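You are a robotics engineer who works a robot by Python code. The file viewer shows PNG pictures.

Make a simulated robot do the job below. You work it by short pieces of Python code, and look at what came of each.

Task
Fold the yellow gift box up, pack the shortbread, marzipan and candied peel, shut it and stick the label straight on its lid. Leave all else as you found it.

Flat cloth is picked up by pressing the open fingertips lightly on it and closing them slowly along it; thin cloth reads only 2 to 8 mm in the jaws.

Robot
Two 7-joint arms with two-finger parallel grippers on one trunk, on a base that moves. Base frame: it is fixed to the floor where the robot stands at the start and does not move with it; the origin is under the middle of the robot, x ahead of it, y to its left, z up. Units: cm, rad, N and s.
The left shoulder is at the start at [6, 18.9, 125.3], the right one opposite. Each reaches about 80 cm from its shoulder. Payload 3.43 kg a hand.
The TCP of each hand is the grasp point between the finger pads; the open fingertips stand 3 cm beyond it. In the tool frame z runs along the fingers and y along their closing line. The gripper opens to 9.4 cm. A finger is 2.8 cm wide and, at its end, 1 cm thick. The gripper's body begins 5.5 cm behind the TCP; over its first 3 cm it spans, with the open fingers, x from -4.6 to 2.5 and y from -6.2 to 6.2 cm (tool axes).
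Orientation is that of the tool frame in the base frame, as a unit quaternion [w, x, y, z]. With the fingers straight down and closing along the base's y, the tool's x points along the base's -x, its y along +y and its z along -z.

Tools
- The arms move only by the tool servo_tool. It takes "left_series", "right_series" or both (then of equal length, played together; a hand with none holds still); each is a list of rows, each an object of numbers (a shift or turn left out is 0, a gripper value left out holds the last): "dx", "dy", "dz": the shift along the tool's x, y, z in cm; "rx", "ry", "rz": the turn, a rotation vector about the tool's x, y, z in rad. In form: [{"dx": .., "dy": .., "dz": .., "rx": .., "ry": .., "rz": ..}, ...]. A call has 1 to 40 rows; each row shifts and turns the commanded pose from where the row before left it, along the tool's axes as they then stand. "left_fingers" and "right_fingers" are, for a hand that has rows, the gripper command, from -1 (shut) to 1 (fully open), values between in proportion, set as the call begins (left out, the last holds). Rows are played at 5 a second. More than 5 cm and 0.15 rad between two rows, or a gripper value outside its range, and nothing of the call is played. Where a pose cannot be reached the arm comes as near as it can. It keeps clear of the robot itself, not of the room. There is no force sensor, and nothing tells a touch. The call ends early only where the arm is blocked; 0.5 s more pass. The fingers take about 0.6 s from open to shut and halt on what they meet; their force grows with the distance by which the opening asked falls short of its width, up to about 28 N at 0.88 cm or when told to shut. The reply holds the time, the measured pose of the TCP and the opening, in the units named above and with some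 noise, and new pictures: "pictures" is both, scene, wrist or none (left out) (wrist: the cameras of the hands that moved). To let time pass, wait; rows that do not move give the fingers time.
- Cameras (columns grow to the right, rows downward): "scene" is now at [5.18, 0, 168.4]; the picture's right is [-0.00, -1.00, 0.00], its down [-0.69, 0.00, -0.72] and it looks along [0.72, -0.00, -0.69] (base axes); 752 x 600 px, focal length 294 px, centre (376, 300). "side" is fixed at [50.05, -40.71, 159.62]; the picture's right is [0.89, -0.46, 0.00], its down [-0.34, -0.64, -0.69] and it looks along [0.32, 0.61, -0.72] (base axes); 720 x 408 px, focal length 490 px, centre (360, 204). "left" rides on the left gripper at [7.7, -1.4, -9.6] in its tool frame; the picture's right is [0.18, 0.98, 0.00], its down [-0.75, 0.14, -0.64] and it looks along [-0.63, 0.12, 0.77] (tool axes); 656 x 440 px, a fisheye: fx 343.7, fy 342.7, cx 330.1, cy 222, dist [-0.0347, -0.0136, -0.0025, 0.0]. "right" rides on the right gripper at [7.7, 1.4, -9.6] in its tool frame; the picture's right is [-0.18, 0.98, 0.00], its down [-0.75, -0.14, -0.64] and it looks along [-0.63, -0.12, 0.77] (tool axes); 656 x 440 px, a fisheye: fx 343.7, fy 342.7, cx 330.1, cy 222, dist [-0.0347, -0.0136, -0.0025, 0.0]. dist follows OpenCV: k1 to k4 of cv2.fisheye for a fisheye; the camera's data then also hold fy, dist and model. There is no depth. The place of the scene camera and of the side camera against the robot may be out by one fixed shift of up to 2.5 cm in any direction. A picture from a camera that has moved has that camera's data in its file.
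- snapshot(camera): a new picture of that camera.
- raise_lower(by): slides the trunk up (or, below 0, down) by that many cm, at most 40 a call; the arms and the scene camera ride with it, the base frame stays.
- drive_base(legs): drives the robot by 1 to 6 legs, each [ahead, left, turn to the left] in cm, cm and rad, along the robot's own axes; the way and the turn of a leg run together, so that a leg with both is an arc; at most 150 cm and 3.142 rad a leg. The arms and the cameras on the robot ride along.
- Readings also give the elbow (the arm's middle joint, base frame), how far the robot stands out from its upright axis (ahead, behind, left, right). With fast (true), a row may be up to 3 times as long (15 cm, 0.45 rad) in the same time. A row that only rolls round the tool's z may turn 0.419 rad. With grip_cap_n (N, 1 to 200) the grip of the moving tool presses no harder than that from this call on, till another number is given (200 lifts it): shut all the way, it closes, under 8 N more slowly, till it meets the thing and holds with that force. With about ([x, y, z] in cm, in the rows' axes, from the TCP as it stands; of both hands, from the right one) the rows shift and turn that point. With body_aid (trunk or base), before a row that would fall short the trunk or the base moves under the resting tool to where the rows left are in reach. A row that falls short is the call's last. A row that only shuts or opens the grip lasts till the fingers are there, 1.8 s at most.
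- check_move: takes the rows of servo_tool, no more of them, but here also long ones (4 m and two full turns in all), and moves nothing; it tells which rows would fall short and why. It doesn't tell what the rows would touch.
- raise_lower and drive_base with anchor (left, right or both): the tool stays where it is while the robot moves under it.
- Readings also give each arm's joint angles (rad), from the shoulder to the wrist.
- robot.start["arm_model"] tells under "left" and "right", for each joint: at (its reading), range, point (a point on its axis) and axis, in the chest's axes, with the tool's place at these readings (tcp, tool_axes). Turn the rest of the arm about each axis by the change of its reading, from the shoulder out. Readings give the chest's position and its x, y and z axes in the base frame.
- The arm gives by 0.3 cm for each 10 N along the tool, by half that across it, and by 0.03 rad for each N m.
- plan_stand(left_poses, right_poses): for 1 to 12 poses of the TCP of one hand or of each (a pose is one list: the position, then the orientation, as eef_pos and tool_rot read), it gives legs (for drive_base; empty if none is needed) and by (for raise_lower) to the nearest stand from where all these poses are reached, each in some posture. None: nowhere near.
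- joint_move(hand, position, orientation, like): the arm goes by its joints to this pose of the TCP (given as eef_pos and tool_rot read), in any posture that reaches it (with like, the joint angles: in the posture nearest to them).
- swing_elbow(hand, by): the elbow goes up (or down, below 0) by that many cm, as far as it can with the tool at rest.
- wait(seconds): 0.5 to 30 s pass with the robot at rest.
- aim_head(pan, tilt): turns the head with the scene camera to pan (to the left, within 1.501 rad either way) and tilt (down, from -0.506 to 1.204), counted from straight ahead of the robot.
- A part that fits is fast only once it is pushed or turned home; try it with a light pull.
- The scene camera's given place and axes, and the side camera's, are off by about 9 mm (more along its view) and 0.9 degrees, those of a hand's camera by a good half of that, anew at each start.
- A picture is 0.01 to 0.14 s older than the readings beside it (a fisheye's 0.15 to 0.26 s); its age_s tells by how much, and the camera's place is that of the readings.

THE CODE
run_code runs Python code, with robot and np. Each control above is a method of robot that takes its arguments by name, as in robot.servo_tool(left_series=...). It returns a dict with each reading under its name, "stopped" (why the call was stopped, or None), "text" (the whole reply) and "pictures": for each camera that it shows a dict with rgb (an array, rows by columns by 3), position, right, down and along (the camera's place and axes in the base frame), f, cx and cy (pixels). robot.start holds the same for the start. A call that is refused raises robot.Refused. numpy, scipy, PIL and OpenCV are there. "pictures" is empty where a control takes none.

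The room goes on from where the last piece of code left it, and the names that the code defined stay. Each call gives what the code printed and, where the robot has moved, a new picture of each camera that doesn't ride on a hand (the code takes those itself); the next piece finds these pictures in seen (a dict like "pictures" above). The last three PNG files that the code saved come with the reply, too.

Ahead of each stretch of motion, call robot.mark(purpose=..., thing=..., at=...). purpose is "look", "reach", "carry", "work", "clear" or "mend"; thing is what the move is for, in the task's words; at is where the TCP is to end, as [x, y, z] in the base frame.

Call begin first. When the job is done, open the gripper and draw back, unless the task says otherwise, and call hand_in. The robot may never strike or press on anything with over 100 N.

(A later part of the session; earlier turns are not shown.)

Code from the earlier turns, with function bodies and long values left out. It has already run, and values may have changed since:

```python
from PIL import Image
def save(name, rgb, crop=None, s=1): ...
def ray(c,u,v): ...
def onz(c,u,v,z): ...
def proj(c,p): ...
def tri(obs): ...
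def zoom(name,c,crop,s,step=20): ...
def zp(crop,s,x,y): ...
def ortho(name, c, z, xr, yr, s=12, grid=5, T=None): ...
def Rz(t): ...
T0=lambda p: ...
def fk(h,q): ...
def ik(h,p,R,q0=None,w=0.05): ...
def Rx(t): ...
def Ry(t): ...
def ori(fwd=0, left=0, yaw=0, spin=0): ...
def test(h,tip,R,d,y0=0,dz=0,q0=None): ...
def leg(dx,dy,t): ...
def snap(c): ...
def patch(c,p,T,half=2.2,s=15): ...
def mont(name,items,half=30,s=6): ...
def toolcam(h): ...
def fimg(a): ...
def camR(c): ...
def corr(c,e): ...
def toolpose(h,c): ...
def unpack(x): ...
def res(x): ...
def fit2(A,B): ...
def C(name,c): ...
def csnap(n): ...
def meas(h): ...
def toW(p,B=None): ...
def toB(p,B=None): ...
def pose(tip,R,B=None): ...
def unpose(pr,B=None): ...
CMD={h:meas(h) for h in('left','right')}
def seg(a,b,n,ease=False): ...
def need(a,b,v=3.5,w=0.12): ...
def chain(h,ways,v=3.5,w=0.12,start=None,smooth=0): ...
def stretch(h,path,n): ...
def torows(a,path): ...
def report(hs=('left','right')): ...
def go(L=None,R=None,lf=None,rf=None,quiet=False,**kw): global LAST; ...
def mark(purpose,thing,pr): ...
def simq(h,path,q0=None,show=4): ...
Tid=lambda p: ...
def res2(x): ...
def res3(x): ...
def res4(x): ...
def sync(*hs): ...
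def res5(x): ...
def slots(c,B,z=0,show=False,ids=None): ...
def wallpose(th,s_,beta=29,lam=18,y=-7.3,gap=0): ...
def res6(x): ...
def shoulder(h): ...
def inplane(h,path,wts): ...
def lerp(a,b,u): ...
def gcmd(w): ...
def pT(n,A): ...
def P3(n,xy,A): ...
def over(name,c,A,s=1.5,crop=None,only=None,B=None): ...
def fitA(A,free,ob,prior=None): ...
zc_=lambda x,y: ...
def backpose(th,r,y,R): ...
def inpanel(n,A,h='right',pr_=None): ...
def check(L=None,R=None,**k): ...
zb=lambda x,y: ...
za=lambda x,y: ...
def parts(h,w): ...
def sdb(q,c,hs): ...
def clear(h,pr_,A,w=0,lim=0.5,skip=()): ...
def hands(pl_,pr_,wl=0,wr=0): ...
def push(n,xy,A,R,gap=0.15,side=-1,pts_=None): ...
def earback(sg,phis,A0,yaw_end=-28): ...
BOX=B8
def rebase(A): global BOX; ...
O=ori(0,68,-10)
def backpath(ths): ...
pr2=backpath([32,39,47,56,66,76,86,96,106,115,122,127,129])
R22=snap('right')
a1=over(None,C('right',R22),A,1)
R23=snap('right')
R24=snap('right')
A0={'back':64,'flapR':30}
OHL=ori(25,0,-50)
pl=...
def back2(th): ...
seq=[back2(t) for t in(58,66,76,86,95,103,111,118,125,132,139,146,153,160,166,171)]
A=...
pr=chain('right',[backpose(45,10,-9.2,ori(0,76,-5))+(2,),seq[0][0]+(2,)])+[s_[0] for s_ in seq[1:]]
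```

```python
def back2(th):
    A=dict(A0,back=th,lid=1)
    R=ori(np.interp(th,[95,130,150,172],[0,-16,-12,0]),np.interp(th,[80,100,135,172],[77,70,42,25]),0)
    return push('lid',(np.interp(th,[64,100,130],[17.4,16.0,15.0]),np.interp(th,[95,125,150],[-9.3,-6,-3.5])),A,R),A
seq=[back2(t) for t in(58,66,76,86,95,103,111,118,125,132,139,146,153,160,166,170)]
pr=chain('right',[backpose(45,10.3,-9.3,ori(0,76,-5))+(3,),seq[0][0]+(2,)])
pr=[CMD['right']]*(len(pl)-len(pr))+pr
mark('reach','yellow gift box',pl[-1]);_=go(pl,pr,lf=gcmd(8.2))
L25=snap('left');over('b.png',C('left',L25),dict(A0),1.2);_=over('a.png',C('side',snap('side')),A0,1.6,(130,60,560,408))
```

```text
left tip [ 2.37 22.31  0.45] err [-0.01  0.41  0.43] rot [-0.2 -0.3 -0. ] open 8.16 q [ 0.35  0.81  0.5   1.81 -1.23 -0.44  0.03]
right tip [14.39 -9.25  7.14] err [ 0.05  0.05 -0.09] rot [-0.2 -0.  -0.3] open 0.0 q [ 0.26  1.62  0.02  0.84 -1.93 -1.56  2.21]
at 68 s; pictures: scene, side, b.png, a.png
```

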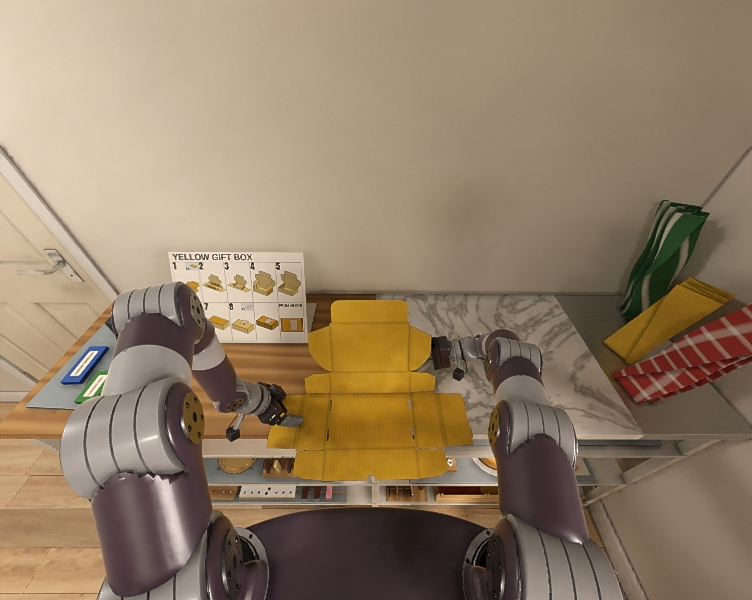

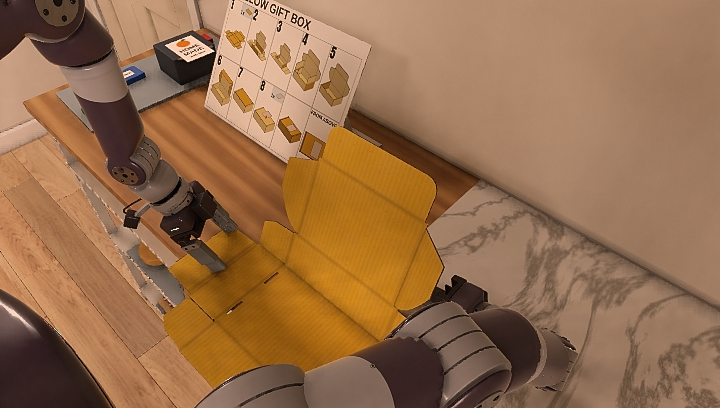

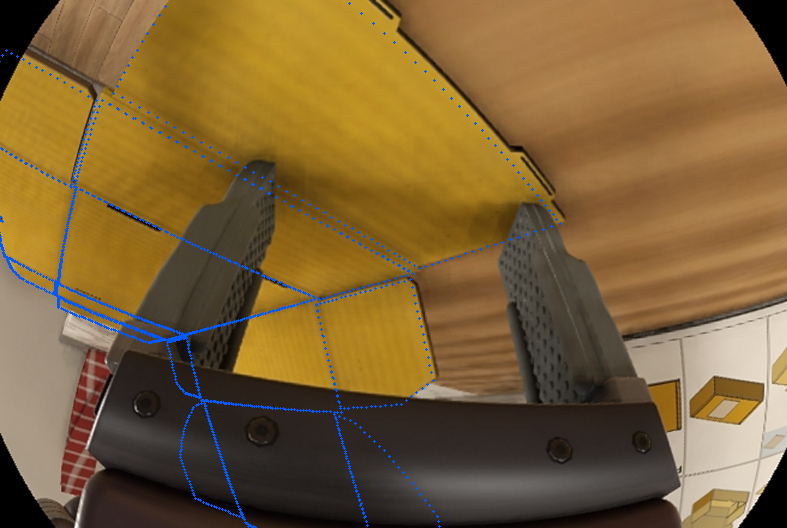

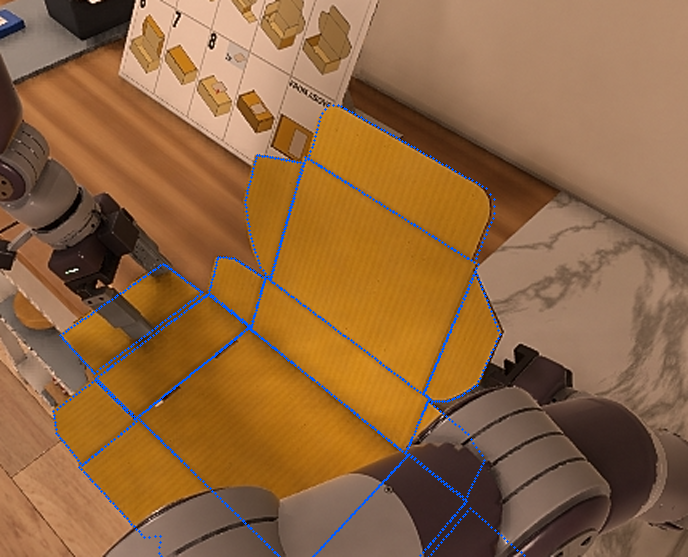

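```python
pr=[s_[0] for s_ in seq[1:10]]
mark('work','yellow gift box',pr[-1]);_=go(R=pr)
A=seq[9][1];L26=snap('left');R26=snap('right')
Image.fromarray(np.hstack([over(None,C('left',L26),A,1),over(None,C('right',R26),A,1)])).save('c.png')
```

```text
left tip [ 2.37 22.3   0.44] err [-0.01  0.4   0.42] rot [-0.2 -0.3 -0.1] open 8.16 q [ 0.35  0.81  0.5   1.81 -1.23 -0.44  0.03]
right tip [ 3.49 -5.2   5.99] err [-0.03  0.1  -0.16] rot [-0.1 -0.1 -0. ] open 0.0 q [ 0.07  1.05  0.22  1.5  -2.19 -0.98  2.37]
at 70 s; pictures: scene, side, c.png
```

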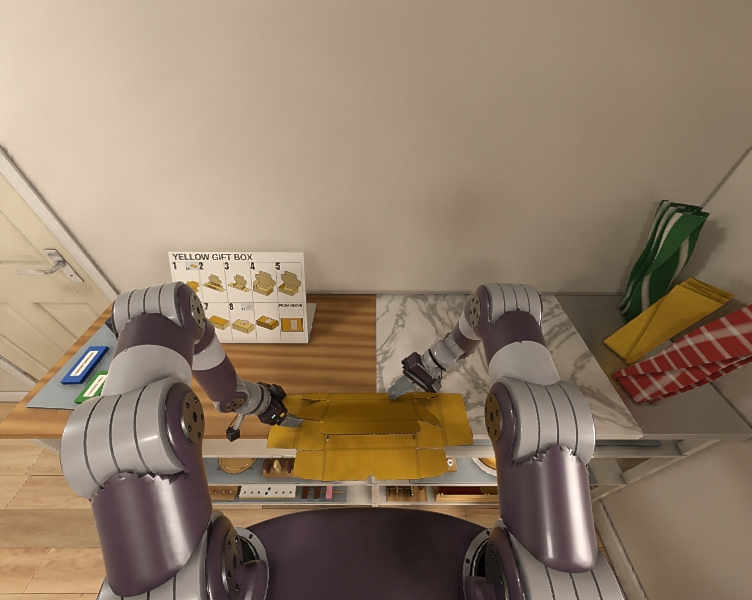

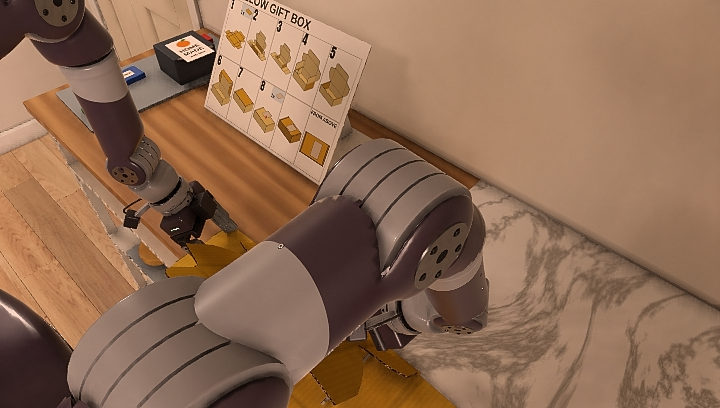

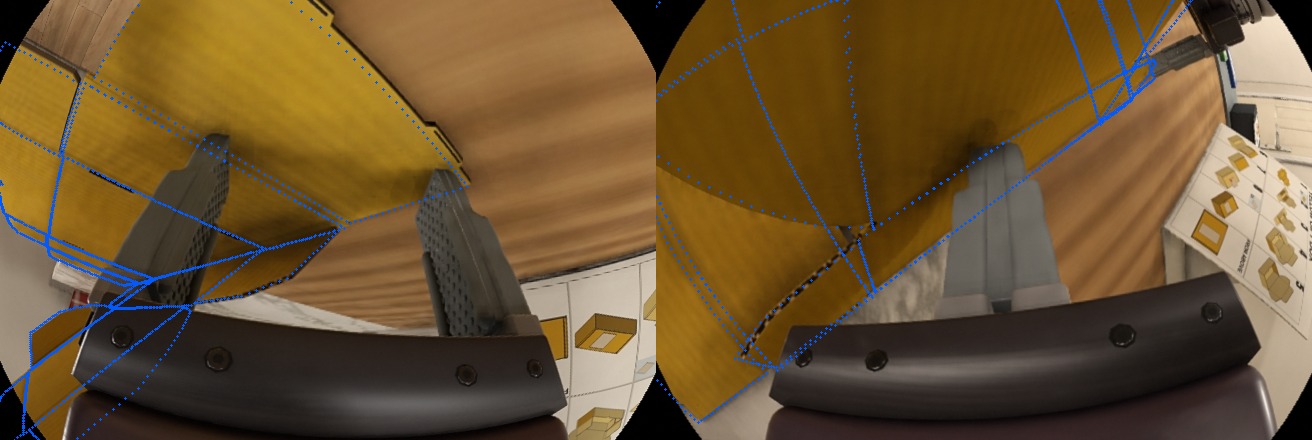

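```python
pr=[s_[0] for s_ in seq[10:]]
mark('work','yellow gift box',pr[-1]);_=go(R=pr)
A=seq[-1][1];L27=snap('left');R27=snap('right');a1=np.hstack([over(None,C('left',L27),A,1),over(None,C('right',R27),A,1)])
LAST=robot.wait(seconds=1.5)
pr=[back2(t)[0] for t in(162,152,142,132,123,114,105,96,87,78,72)]
mark('clear','yellow gift box',pr[-1]);_=go(R=pr)
A={'back':88,'flapR':20};L28=snap('left');R28=snap('right')
Image.fromarray(np.vstack([a1,np.hstack([over(None,C('left',L28),A,1),over(None,C('right',R28),A,1)])])).save('c.png')
_=over('a.png',C('side',snap('side')),A,1.6,(130,60,560,408))
```

```text
STOPPED stopped in row 6 (right hand): the arm was blocked; the commanded pose is now the measured one
clock: 72.2
left_eef_pos: [52.95, 19.39, 91.56]
left_tool_rot: [0.209, 0.254, 0.943, -0.055]
left_opening: 8.19
left_joint angles: [0.346, 0.808, 0.529, 1.78, -1.253, -0.429, 0.051]
left_elbow: [42.1, 21.39, 137.19]
right_eef_pos: [62.78, -7.64, 95.07]
right_tool_rot: [-0.045, -0.169, 0.959, 0.223]
right_opening: 0.0
right_joint angles: [-0.113, 0.836, 0.349, 1.758, -1.892, -0.483, 2.039]
right_elbow: [58.16, -19.89, 139.2]
right joints allow a turn about the tool's z of: [0.873, -5.585]
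trunk travel left (down, up): [-82.9, 16.1]
robot x, y, heading: [21.29, -16.0, 0.335]
stands out: [47.3, 26.3, 35.4, 26.5]
chest position: [21.28, -16.24, 125.82]
chest axes: [[0.9441, 0.3296, 0.0003], [-0.3296, 0.9441, 0.0014], [0.0001, -0.0014, 1.0]]
head pan, tilt: [-0.002, 0.764]
stopped in row 6 (right hand): the arm was blocked; the commanded pose is now the measured one
left tip [ 2.22 22.24  0.69] err [-0.16  0.34  0.67] rot [-0.1 -0.2 -0.4] open 8.19 q [ 0.35  0.81  0.53  1.78 -1.25 -0.43  0.05]
right tip [ 1.52 -4.1   4.21] err [ 1.12 -0.6   2.5 ] rot [ 1.   0.3 -0.3] open 0.0 q [-0.11  0.84  0.35  1.76 -1.89 -0.48  2.04]
left tip [ 2.46 22.48  0.7 ] err [0.08 0.58 0.68] rot [ 0.  -0.1 -0.3] open 8.17 q [ 0.35  0.8   0.53  1.78 -1.25 -0.43  0.04]
right tip [ 13.18 -10.12  10.07] err [ 1.04 -0.82  1.69] rot [1.2 0.5 0.1] open 0.0 q [ 0.29  1.52  0.02  0.98 -1.94 -1.58  2.16]
at 77 s; pictures: scene, side, c.png, a.png
```

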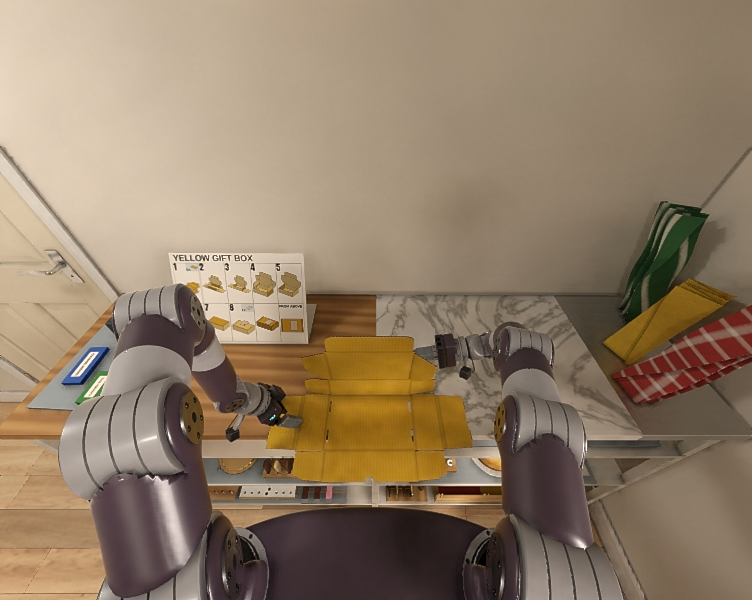

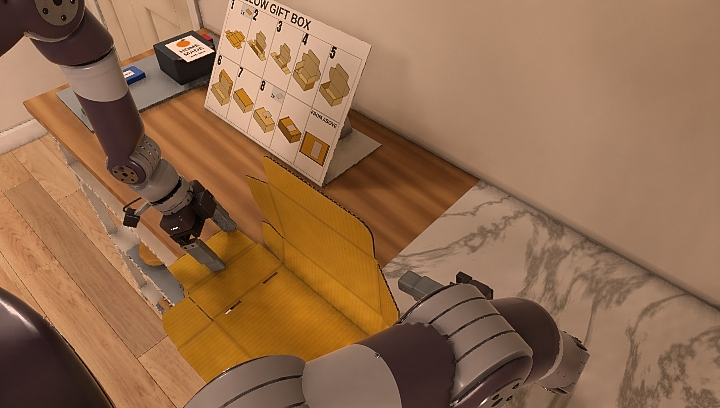

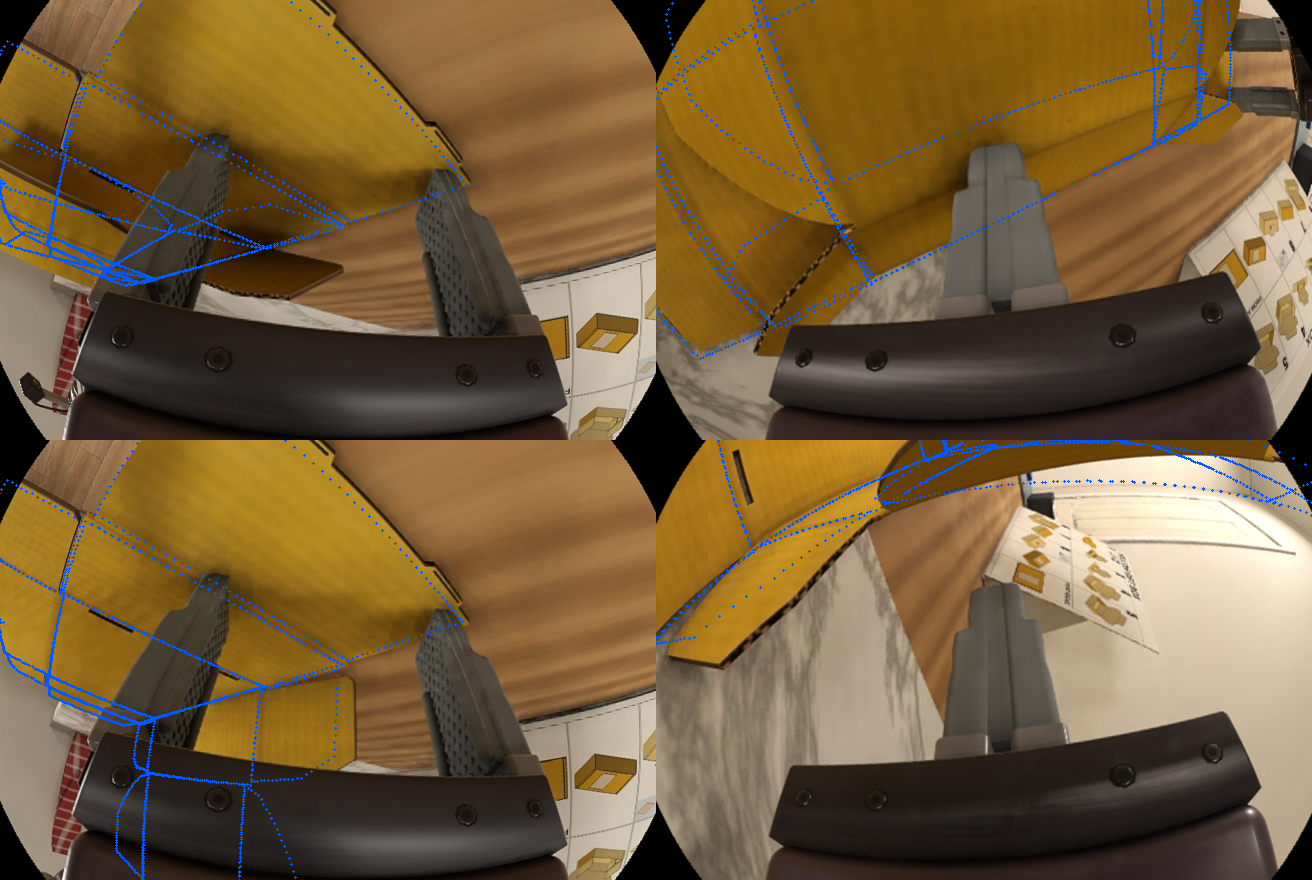

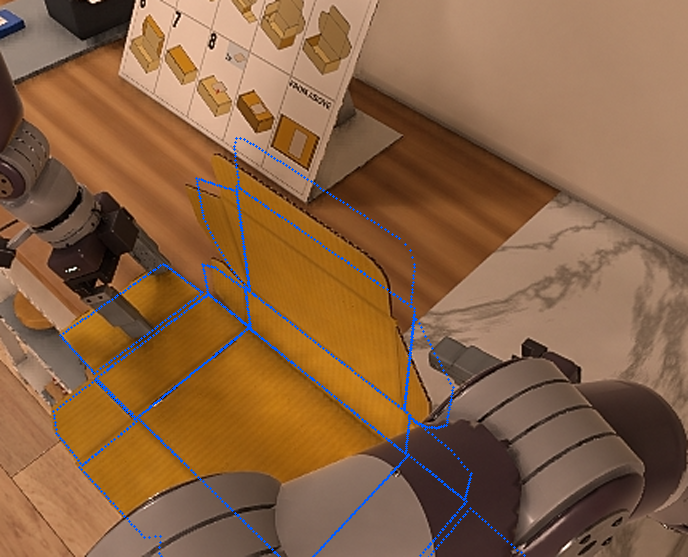

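```python
sync('right')
D=C('side',snap('side'));Rr=C('right',R28);Lr=C('left',L28);S=C('scene',snap('scene'))
zoom('a.png',D,(220,140,420,350),5);zoom('b.png',S,(280,325,480,490),6);save('c.png',R28['rgb'],(0,0,656,260),1.8)
```

```text
at 77 s; pictures: a.png, b.png, c.png
```

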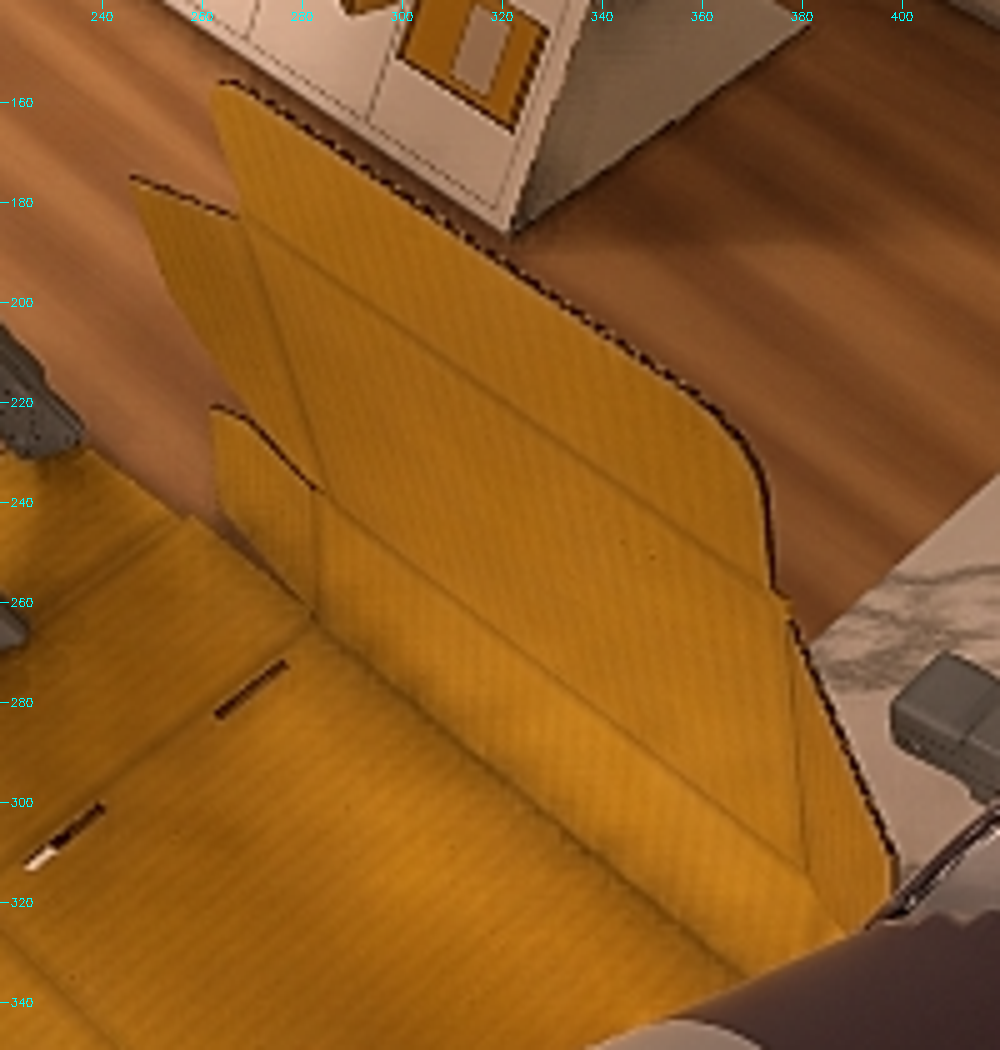

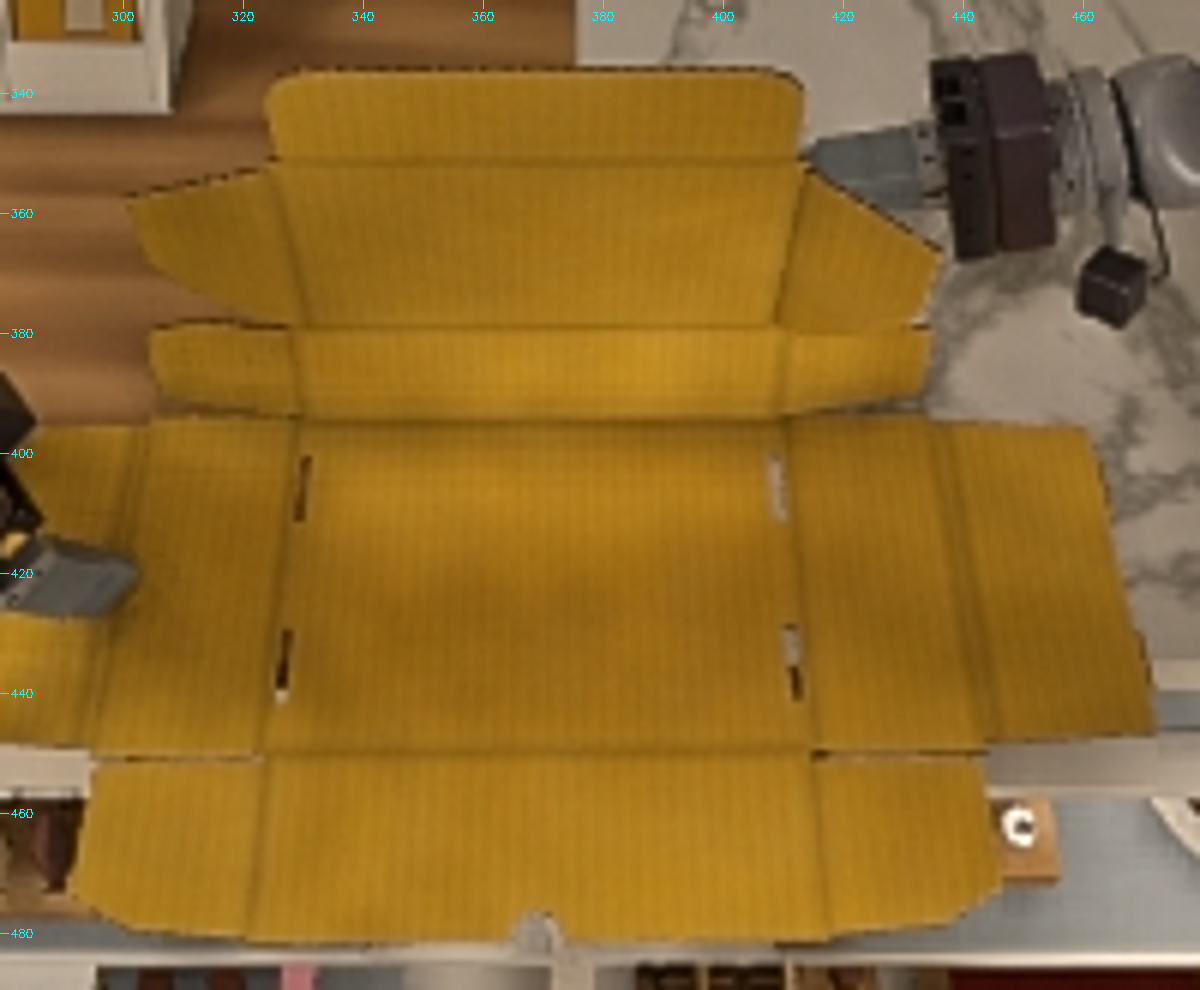

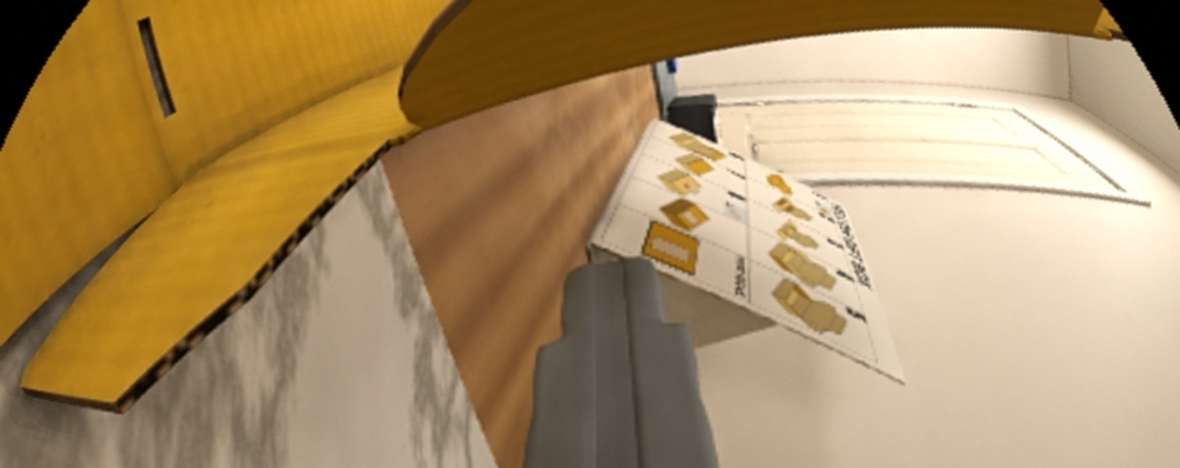

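```python
za=lambda x,y:zp((220,140),5,x,y);zb=lambda x,y:zp((280,325),6,x,y);zc_=lambda x,y:zp((0,0),1.8,x,y)
ob=[(D,'flapL',(26.6,16.8),za(132,177)),(D,'lid',(29.4,10.6),za(240,216)),(D,'lid',(29.4,-10.6),za(790,603)),(D,'flapR',(26.6,-16.8),za(896,862)),(D,'back',(14.55,11.3),za(318,490)),(D,'ebL',(12.9,18.55),za(212,408)),(D,'base',(4,11.08),za(251,689)),(D,'base',(-4,11.08),za(65,837)),(D,'lid',(14.65,-10.6),za(806,875)),
(S,'ebR',(12.9,-18.55),zb(929,343)),(S,'ebL',(12.9,18.55),zb(150,341)),(S,'base',(4,-11.08),zb(777,487)),(S,'base',(-4,-11.08),zb(794,661)),(S,'base',(4,11.08),zb(303,489)),(S,'base',(-4,11.08),zb(285,665)),(S,'flapR',(26.6,-16.8),zb(940,249)),(S,'flapL',(26.6,16.8),zb(126,199)),(S,'lid',(29.4,10.6),zb(272,163)),
(Rr,'ebR',(12.9,-18.55),zc_(119,402)),(Rr,'base',(4,-11.08),zc_(157,66)),(Rr,'lid',(14.7,-10.65),zc_(412,128))]
A=fitA({'back':85,'lid':10,'flapR':25,'ebR':-12,'ebL':-10},['x','y','yaw','back','lid','flapR','flapL','ebR','ebL'],ob)
```

```text
{'x': -0.15, 'y': 0.33, 'yaw': -0.24, 'back': 83.78, 'lid': 12.53, 'flapR': 25.58, 'flapL': -0.7, 'ebR': -7.62, 'ebL': -7.69} res [-1. -0. -1. -1.  0.  0.  0. -0.  0.  0. -1. -0.  0.  1.  1.  0.  1. -1.
  0. -2. -0. -1. -0. -0. -0. -1.  0.  0.  0. -0.  0.  1.  1. -0.  0. -0.
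 -0. -0. -2. -0.  6. -1.]
at 77 s; pictures: none, as the robot has not moved
```

```python
A0=rebase(A);B10=BOX
def earback(sg,phis,A0,lean=(0,7,7,0,-9),r=16.5):
    n='ebR' if sg<0 else 'ebL';out=[]
    for ph in phis:
        A=dict(A0);A[n]=ph;A['back']=A0['back']+np.interp(ph,[-8,20,55,90,156],lean)
        R=ori(0,-sg*np.interp(ph,[60,156],[56,52]),sg*np.interp(ph,[0,45,100,156],[-6,2,25,48]))
        out.append((push(n,(np.interp(ph,[90,156],[10.6,10.9]),sg*np.interp(ph,[0,60,156],[r-1.2,r-.2,r+.2])),A,R),A))
    return out
eb=earback(-1,[-18,-5,8,22,36,50,64,78,92,105,118,130,141,150,156],A0)
for p_,A in eb: print(A['ebR'],unpose(p_)[0].round(1),[c for c in clear('right',p_,A,lim=1) if not(c.startswith('tip') and 'ebR' in c)])
pr=chain('right',[pose((13,-13,6),ori(0,66,4))+(2,),eb[0][0]+(2,)])
print([clear('right',p_,A0) for p_ in pr])
pr+=[e[0] for e in eb[1:]]
def maxrow(h,p):
    r_=torows(CMD[h],p);return round(max(np.linalg.norm([a['dx'],a['dy'],a['dz']]) for a in r_),2),round(max(np.linalg.norm([a['rx'],a['ry'],a['rz']]) for a in r_),3)
print(maxrow('right',pr));_=check(R=pr)
```

```text
box in T [4.   0.49 0.  ] 0.6
-18 [ 10.6 -14.6   2.5] ['mid+/ebR -0.7', 'mid-/ebR -0.7']
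-5 [  9.8 -15.1   2.7] ['mid+/ebR -0.1', 'mid-/ebR 0.0']
8 [  8.6 -15.6   2.8] ['mid+/ebR 0.3', 'mid-/ebR 0.5']
22 [  7.3 -15.9   2.8] ['mid+/ebR 0.6', 'mid-/ebR 1.0']
36 [  6.  -15.8   2.8] ['mid+/ebR 0.9']
50 [  4.7 -15.4   2.8] []
64 [  3.7 -14.6   2.9] []
78 [  3.1 -13.4   3.2] []
92 [  2.8 -12.    3.4] ['body/flapR 0.8']
105 [  2.9 -10.7   3.6] ['body/flapR 0.2']
118 [ 3.3 -9.3  3.8] []
130 [ 4.  -8.3  3.9] []
141 [ 4.6 -7.5  3.9] []
150 [ 5.2 -7.   3.8] []
156 [ 5.7 -6.7  3.8] []
[[], [], [], ['mid+/ebR 0.4', 'mid-/ebR 0.5']]
(np.float64(2.12), np.float64(0.112))
every row is in reach
at 77 s; pictures: scene, side
```

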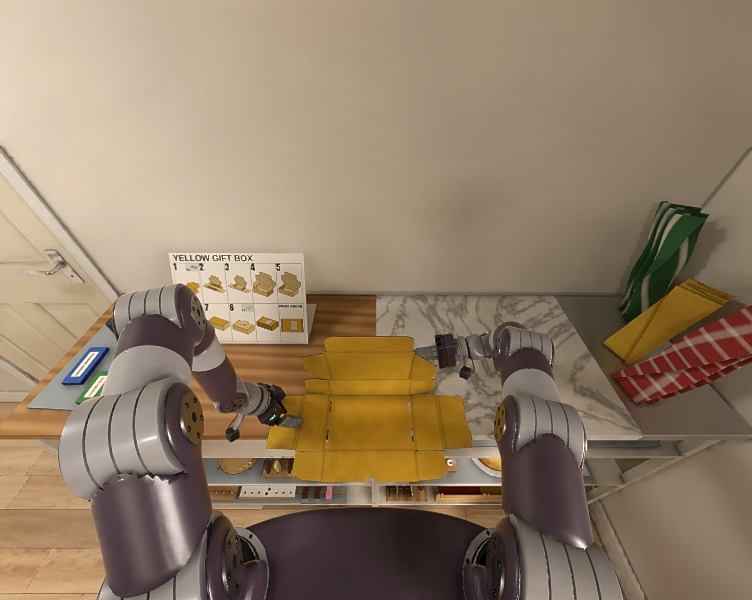

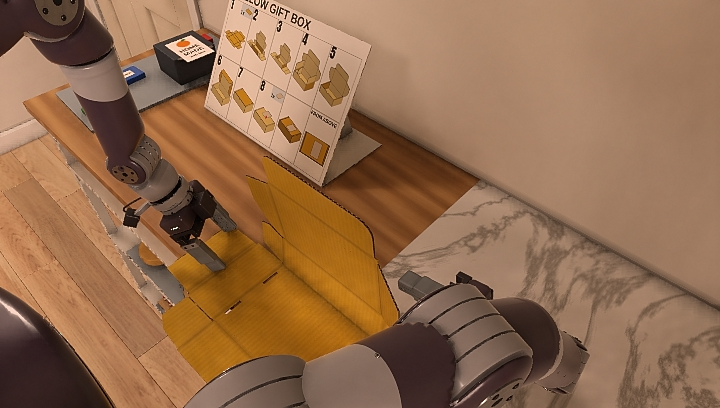

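```python
def earback(sg,phis,A0,lean=(0,7,7,0,-9),r=16.5):
    n='ebR' if sg<0 else 'ebL';out=[]
    for ph in phis:
        A=dict(A0);A[n]=ph;A['back']=A0['back']+np.interp(ph,[-8,20,55,90,156],lean)
        R=ori(0,-sg*np.interp(ph,[20,80,120,156],[57,62,62,54]),sg*np.interp(ph,[0,40,100,156],[-6,3,32,48]))
        out.append((push(n,(np.interp(ph,[90,156],[10.7,10.9]),sg*np.interp(ph,[0,60,156],[r-1.2,r-.2,r+.2])),A,R),A))
    return out
eb=earback(-1,[-18,-5,8,22,36,50,64,78,92,105,118,130,141,150,156],A0)
print([(A['ebR'],c) for p_,A in eb for c in clear('right',p_,A,lim=1) if 'ebR' not in c])
pr=chain('right',[pose((13,-13,6),ori(0,66,4))+(2,),pose(unpose(eb[0][0])[0]+[.5,0,0],unpose(eb[0][0])[1])+(2,)])+[e[0] for e in eb[1:12]]
print(maxrow('right',pr))
if 'every row' in check(R=pr):
    mark('work','yellow gift box',pr[-1]);_=go(R=pr)
    A=eb[11][1];L29=snap('left');R29=snap('right')
    Image.fromarray(np.hstack([over(None,C('left',L29),A,1),over(None,C('right',R29),A,1)])).save('c.png')
```

```text
[]
(np.float64(2.12), np.float64(0.12))
every row is in reach
left tip [ 2.48 22.16  0.7 ] err [0.04 0.58 0.68] rot [ 0.  -0.1 -0.4] open 8.13 q [ 0.35  0.81  0.53  1.78 -1.25 -0.43  0.05]
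right tip [ 4.04 -8.43  3.96] err [ 0.01 -0.22  0.09] rot [-0.5 -0.2 -0.3] open 0.0 q [ 0.18  0.97  0.6   1.82 -0.95 -1.17  1.33]
at 80 s; pictures: scene, side, c.png
```

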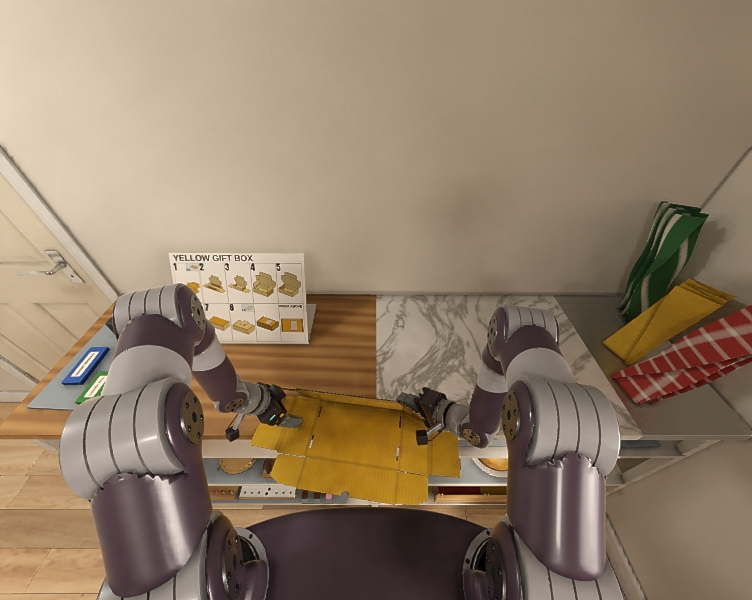

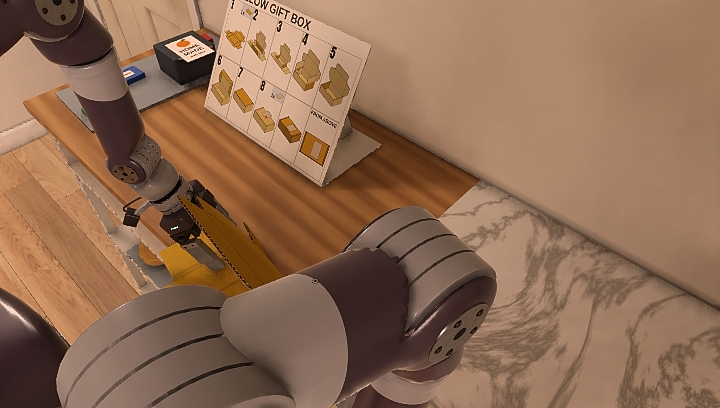

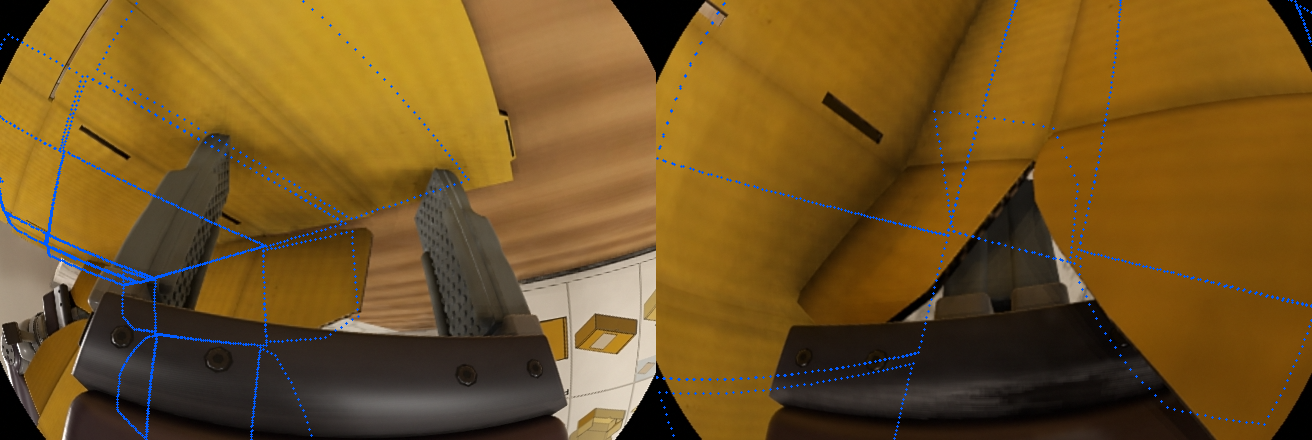

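```python
D=C('side',snap('side'));Rr=C('right',R29);Lr=C('left',L29);S=C('scene',snap('scene'))
zoom('b.png',S,(240,370,480,515),5);save('c.png',np.hstack([L29['rgb'],R29['rgb']]));zoom('a.png',D,(150,170,310,310),5)
```

```text
at 80 s; pictures: b.png, c.png, a.png
```

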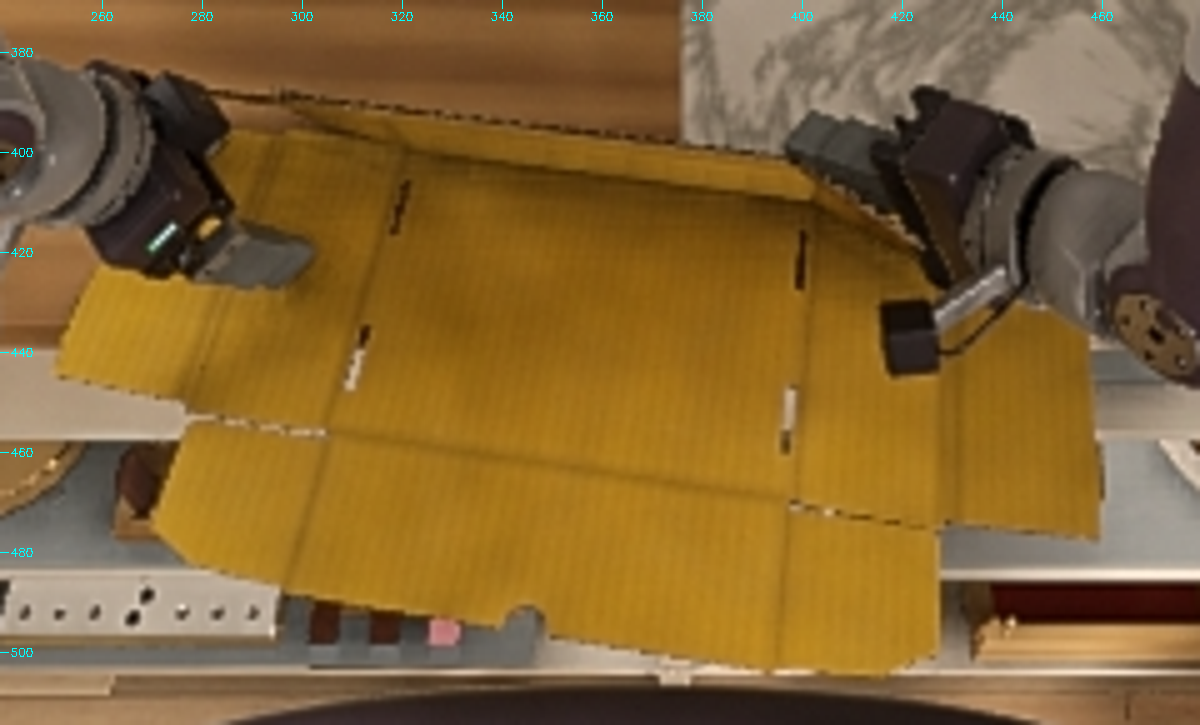

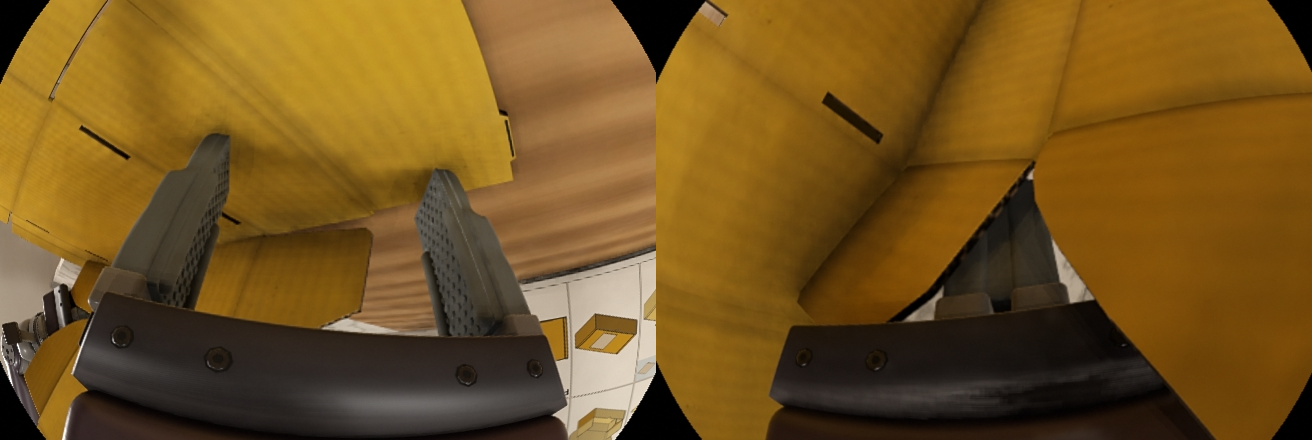

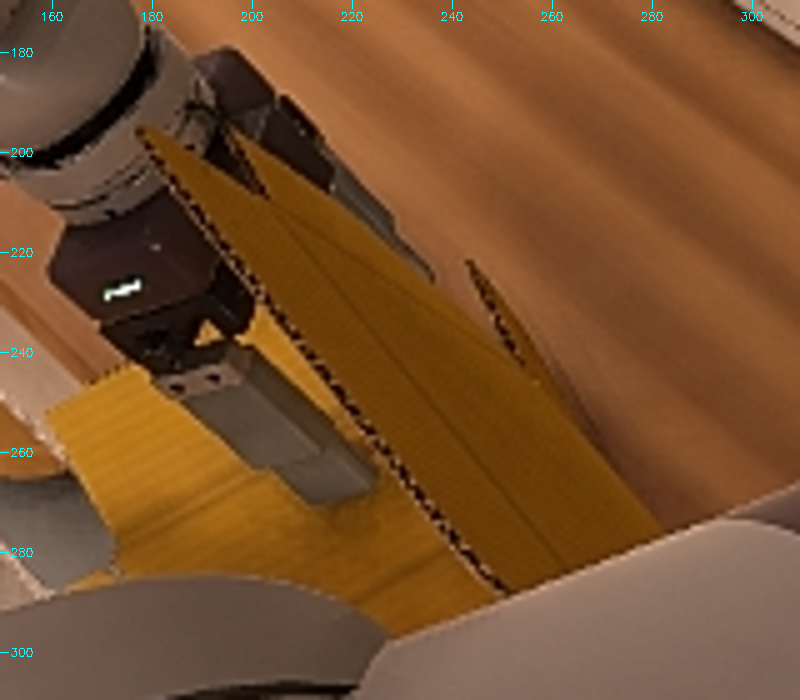

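```python
za=lambda x,y:zp((150,170),5,x,y);zb=lambda x,y:zp((240,370),5,x,y)
ob=[(D,'flapL',(26.6,16.8),za(228,128)),(D,'lid',(29.4,10.6),za(268,198)),(D,'ebL',(12.9,18.55),za(468,262)),
(S,'base',(4,-11.08),zb(801,259)),(S,'base',(-4,-11.08),zb(789,420)),(S,'base',(4,11.08),zb(400,208)),(S,'base',(-4,11.08),zb(358,358)),(S,'inL',(-7.1,26.35),zb(56,377)),(S,'inR',(-7.1,-26.35),zb(1100,541)),(S,'efR',(-12.9,-18.55),zb(938,655)),(S,'efL',(-12.9,18.55),zb(151,523)),
(Rr,'base',(4,-11.08),(197,118)),(Rr,'base',(7.7,-11.4),(250,167)),(Rr,'back',(14.5,-11.3),(378,160)),(Rr,'lid',(14.7,-10.65),(394,134)),(Rr,'ebR',(8.3,-18.55),(143,299)),(Rr,'ebR',(14.1,-16.2),(281,287)),
(Lr,'base',(-4,11.08),(104,142)),(Lr,'inL',(7.1,26.35),(512,180)),(Lr,'base',(-7.75,11.4),(51,99))]
A=fitA({'x':-2,'y':3,'yaw':-7,'back':100,'lid':12,'flapR':25,'ebR':30,'ebL':-8,'flapL':0},['x','y','yaw','z','roll','tilt','back','lid','ebR'],ob)
print(inpanel('ebR',A),clear('right',meas('right'),A,lim=.8))
Image.fromarray(np.hstack([over(None,Lr,A,1),over(None,Rr,A,1)])).save('c.png')
```

```text
{'x': -3.18, 'y': 3.39, 'yaw': -8.62, 'z': 0.15, 'roll': -0.29, 'tilt': 0.83, 'back': 103.94, 'lid': 11.54, 'ebR': 22.14} res [ 0. -1. -0.  1. -0. -1.  0.  1.  0. -0.  1. -0.  1. -0. -0. -0.  0. -1.
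 -0. -1.  1.  0. -1. -3.  1. -2.  5. -1. -0.  5.  1. -1. -9.  8.  1. -1.
  1. -2.  0.  1.]
[[ 10.9  -9.8  -1.8]
 [ 10.4 -10.2  -0.3]
 [ 11.9  -9.   -0.8]
 [  9.8 -10.7  -2.8]
 [ 11.4  -9.5  -3.3]
 [ 13.2 -11.   -3.4]] ['tip+/back 0.5', 'mid+/back 0.4', 'tip-/back 0.2', 'mid-/back 0.4', 'tip+/ebR 0.5', 'mid+/ebR 0.3', 'tip-/ebR 0.2', 'mid-/ebR -0.1', 'root-/ebR -0.2', 'body/ebR 0.3', 'body/flapR 0.7', 'house/flapR 0.7']
at 80 s; pictures: c.png
```

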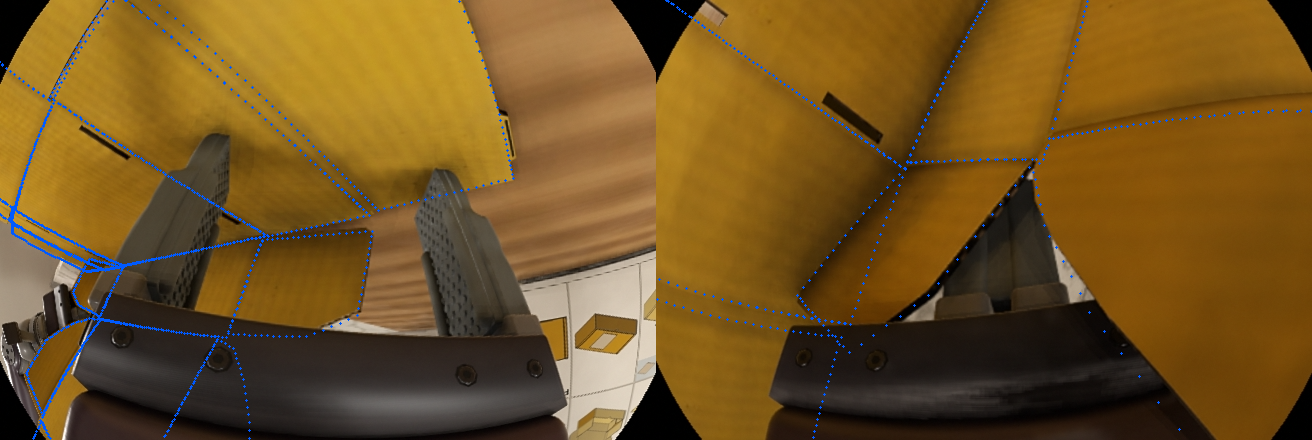

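```python
for k in('z','roll','tilt'): A.pop(k)
A=rebase(A);B11=BOX
t0,R0_=unpose(CMD['right']);print(t0.round(1),R0_[:,2].round(2))
A0=dict(A,back=86,ebR=5)
OB=ori(20,0)
pr=chain('right',[pose(t0+[1.2,-0.8,0],R0_)+(2,),pose((10.6,-14,4),ori(0,60,-12))+(2,),pose((10.2,-20,4.5),ori(0,57,-12))+(2,),pose((7,-22.5,5),ori(4,52,-12))+(2,),pose((2.5,-19,5),ori(12,42,-6))+(2,)])
pr2=chain('right',[pose((0.5,-11,4.5),ori(20,20,0)),pose((2.5,-5.2,2.5),OB),pose((5.3,-4.9,0.85),OB)+(2,)],start=pr[-1],smooth=1)
for i,p_ in enumerate(pr+pr2):
    c_=clear('right',p_,A0,0 if i<len(pr) else 9.4,0.8)
    if c_: print(i,unpose(p_)[0].round(1),c_)
print(hands(CMD['left'],pr2[-1],8.2,9.4),maxrow('right',pr+pr2));simq('right',pr+pr2,show=5);_=check(R=pr+pr2)
```

```text
box in T [0.78 3.84 0.  ] -8.0
[  8.9 -10.4   3.9] [ 0.46  0.73 -0.5 ]
0 [  9.5 -10.8   3.9] ['tip+/back -0.3', 'mid+/back 0.1', 'tip-/back -0.3', 'mid-/back 0.8', 'mid+/lid 0.7', 'tip+/ebR -0.4', 'mid+/ebR -0.8', 'tip-/ebR -0.4', 'mid-/ebR -0.7', 'root-/ebR 0.4', 'mid+/flapR 0.3', 'root+/flapR 0.5', 'body/flapR -1.3', 'house/flapR -0.1']
1 [ 10.1 -11.2   3.9] ['tip+/back 0.4', 'mid+/back 0.3', 'tip-/back 0.4', 'tip+/ebR 0.1', 'mid+/ebR -0.7', 'tip-/ebR -0.0', 'mid-/ebR -0.7', 'root-/ebR 0.1', 'mid+/flapR 0.5', 'root+/flapR 0.6', 'body/flapR -0.6', 'house/flapR -0.0']
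2 [ 10.3 -12.6   3.9] ['tip+/ebR 0.6', 'mid+/ebR -0.1', 'tip-/ebR 0.6', 'mid-/ebR -0.5', 'root-/ebR 0.7']
18 [ 5.3 -4.9  0.8] ['tip+/base 0.7', 'tip-/base 0.7', 'body/flapR 0.6']
(12.5, 'body', 'root+') (np.float64(2.99), np.float64(0.174))
4 [ 0.43  1.08  0.37  1.61 -1.7  -1.03  1.65] 0.0 0.0 dq 0.09 wrist [ 38. -34. -21.]
9 [ 0.44  0.72  0.64  1.92 -1.4  -0.77  1.06] 0.0 0.0 dq 0.23 wrist [ 30. -30. -15.]
14 [-0.37  0.46  0.84  1.93 -0.08 -0.51  0.55] 0.0 0.0 dq 0.29 wrist [ 28. -10. -12.]
18 [-0.57  0.84  0.42  1.83  0.82 -0.31 -0.12] 0.0 0.0 dq 0.05 wrist [ 34.  -1. -14.]
every row is in reach
at 80 s; pictures: scene, side
```

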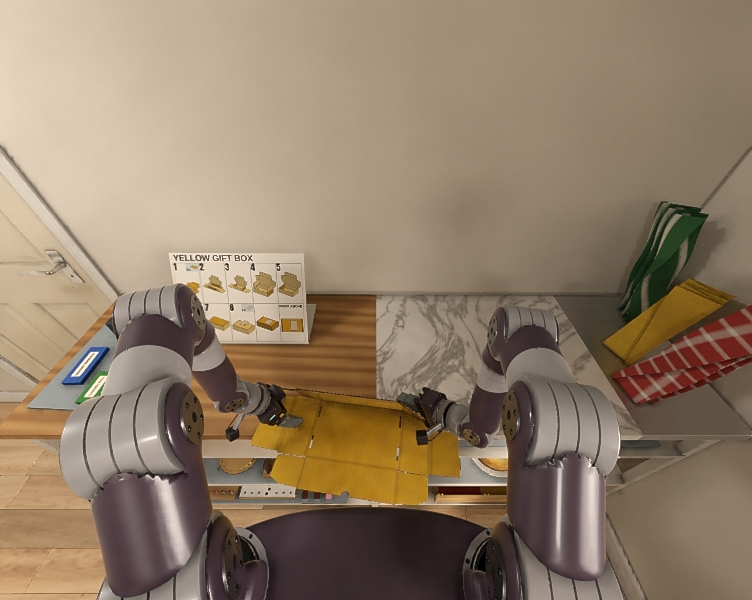

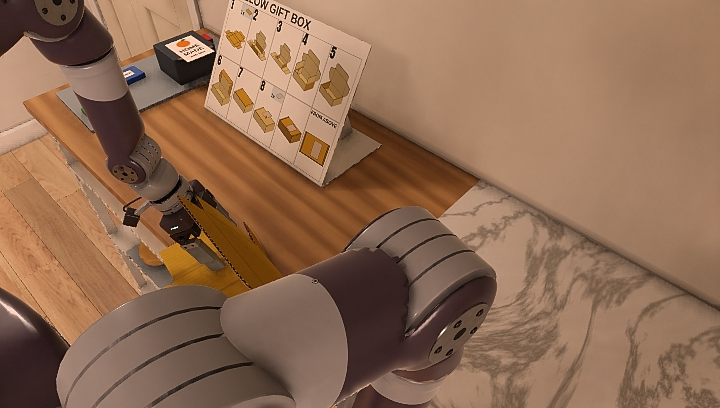

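```python
pr=chain('right',[pose(t0+[1.2,-0.8,0],ori(0,60,-24))+(2,),pose((10.6,-14,4),ori(0,60,-12))+(2,),pose((10.2,-20,4.5),ori(0,57,-12))+(2,),pose((7,-22.5,5),ori(4,52,-12))+(2,),pose((2.5,-19,5),ori(12,42,-6))+(2,)])
print(maxrow('right',pr))
mark('mend','yellow gift box',pr[-1]);_=go(R=pr,quiet=True)
pr2=chain('right',[pose((0.5,-11,4.5),ori(20,20,0)),pose((2.5,-5.2,2.5),OB),pose((4.6,-4.9,0.9),OB)+(2,)],smooth=1)
mark('mend','yellow gift box',pr2[-1]);_=go(R=pr2,rf=1)
L30=snap('left');R30=snap('right')
Image.fromarray(np.hstack([over(None,C('left',L30),A0,1),over(None,C('right',R30),A0,1)])).save('c.png');_=over('a.png',C('side',snap('side')),A0,1.6,(130,60,560,408))
```

```text
(np.float64(2.99), np.float64(0.118))
left tip [ 2.73 19.22  0.62] err [-0.1   0.39  0.6 ] rot [-0.3 -0.3 -0.2] open 8.16 q [ 0.35  0.8   0.53  1.78 -1.24 -0.44  0.04]
right tip [ 4.71 -4.82  0.99] err [0.11 0.08 0.09] rot [-0.2 -0.3 -0.3] open 9.41 q [-0.59  0.78  0.5   1.8   0.86 -0.31 -0.13]
at 86 s; pictures: scene, side, c.png, a.png
```

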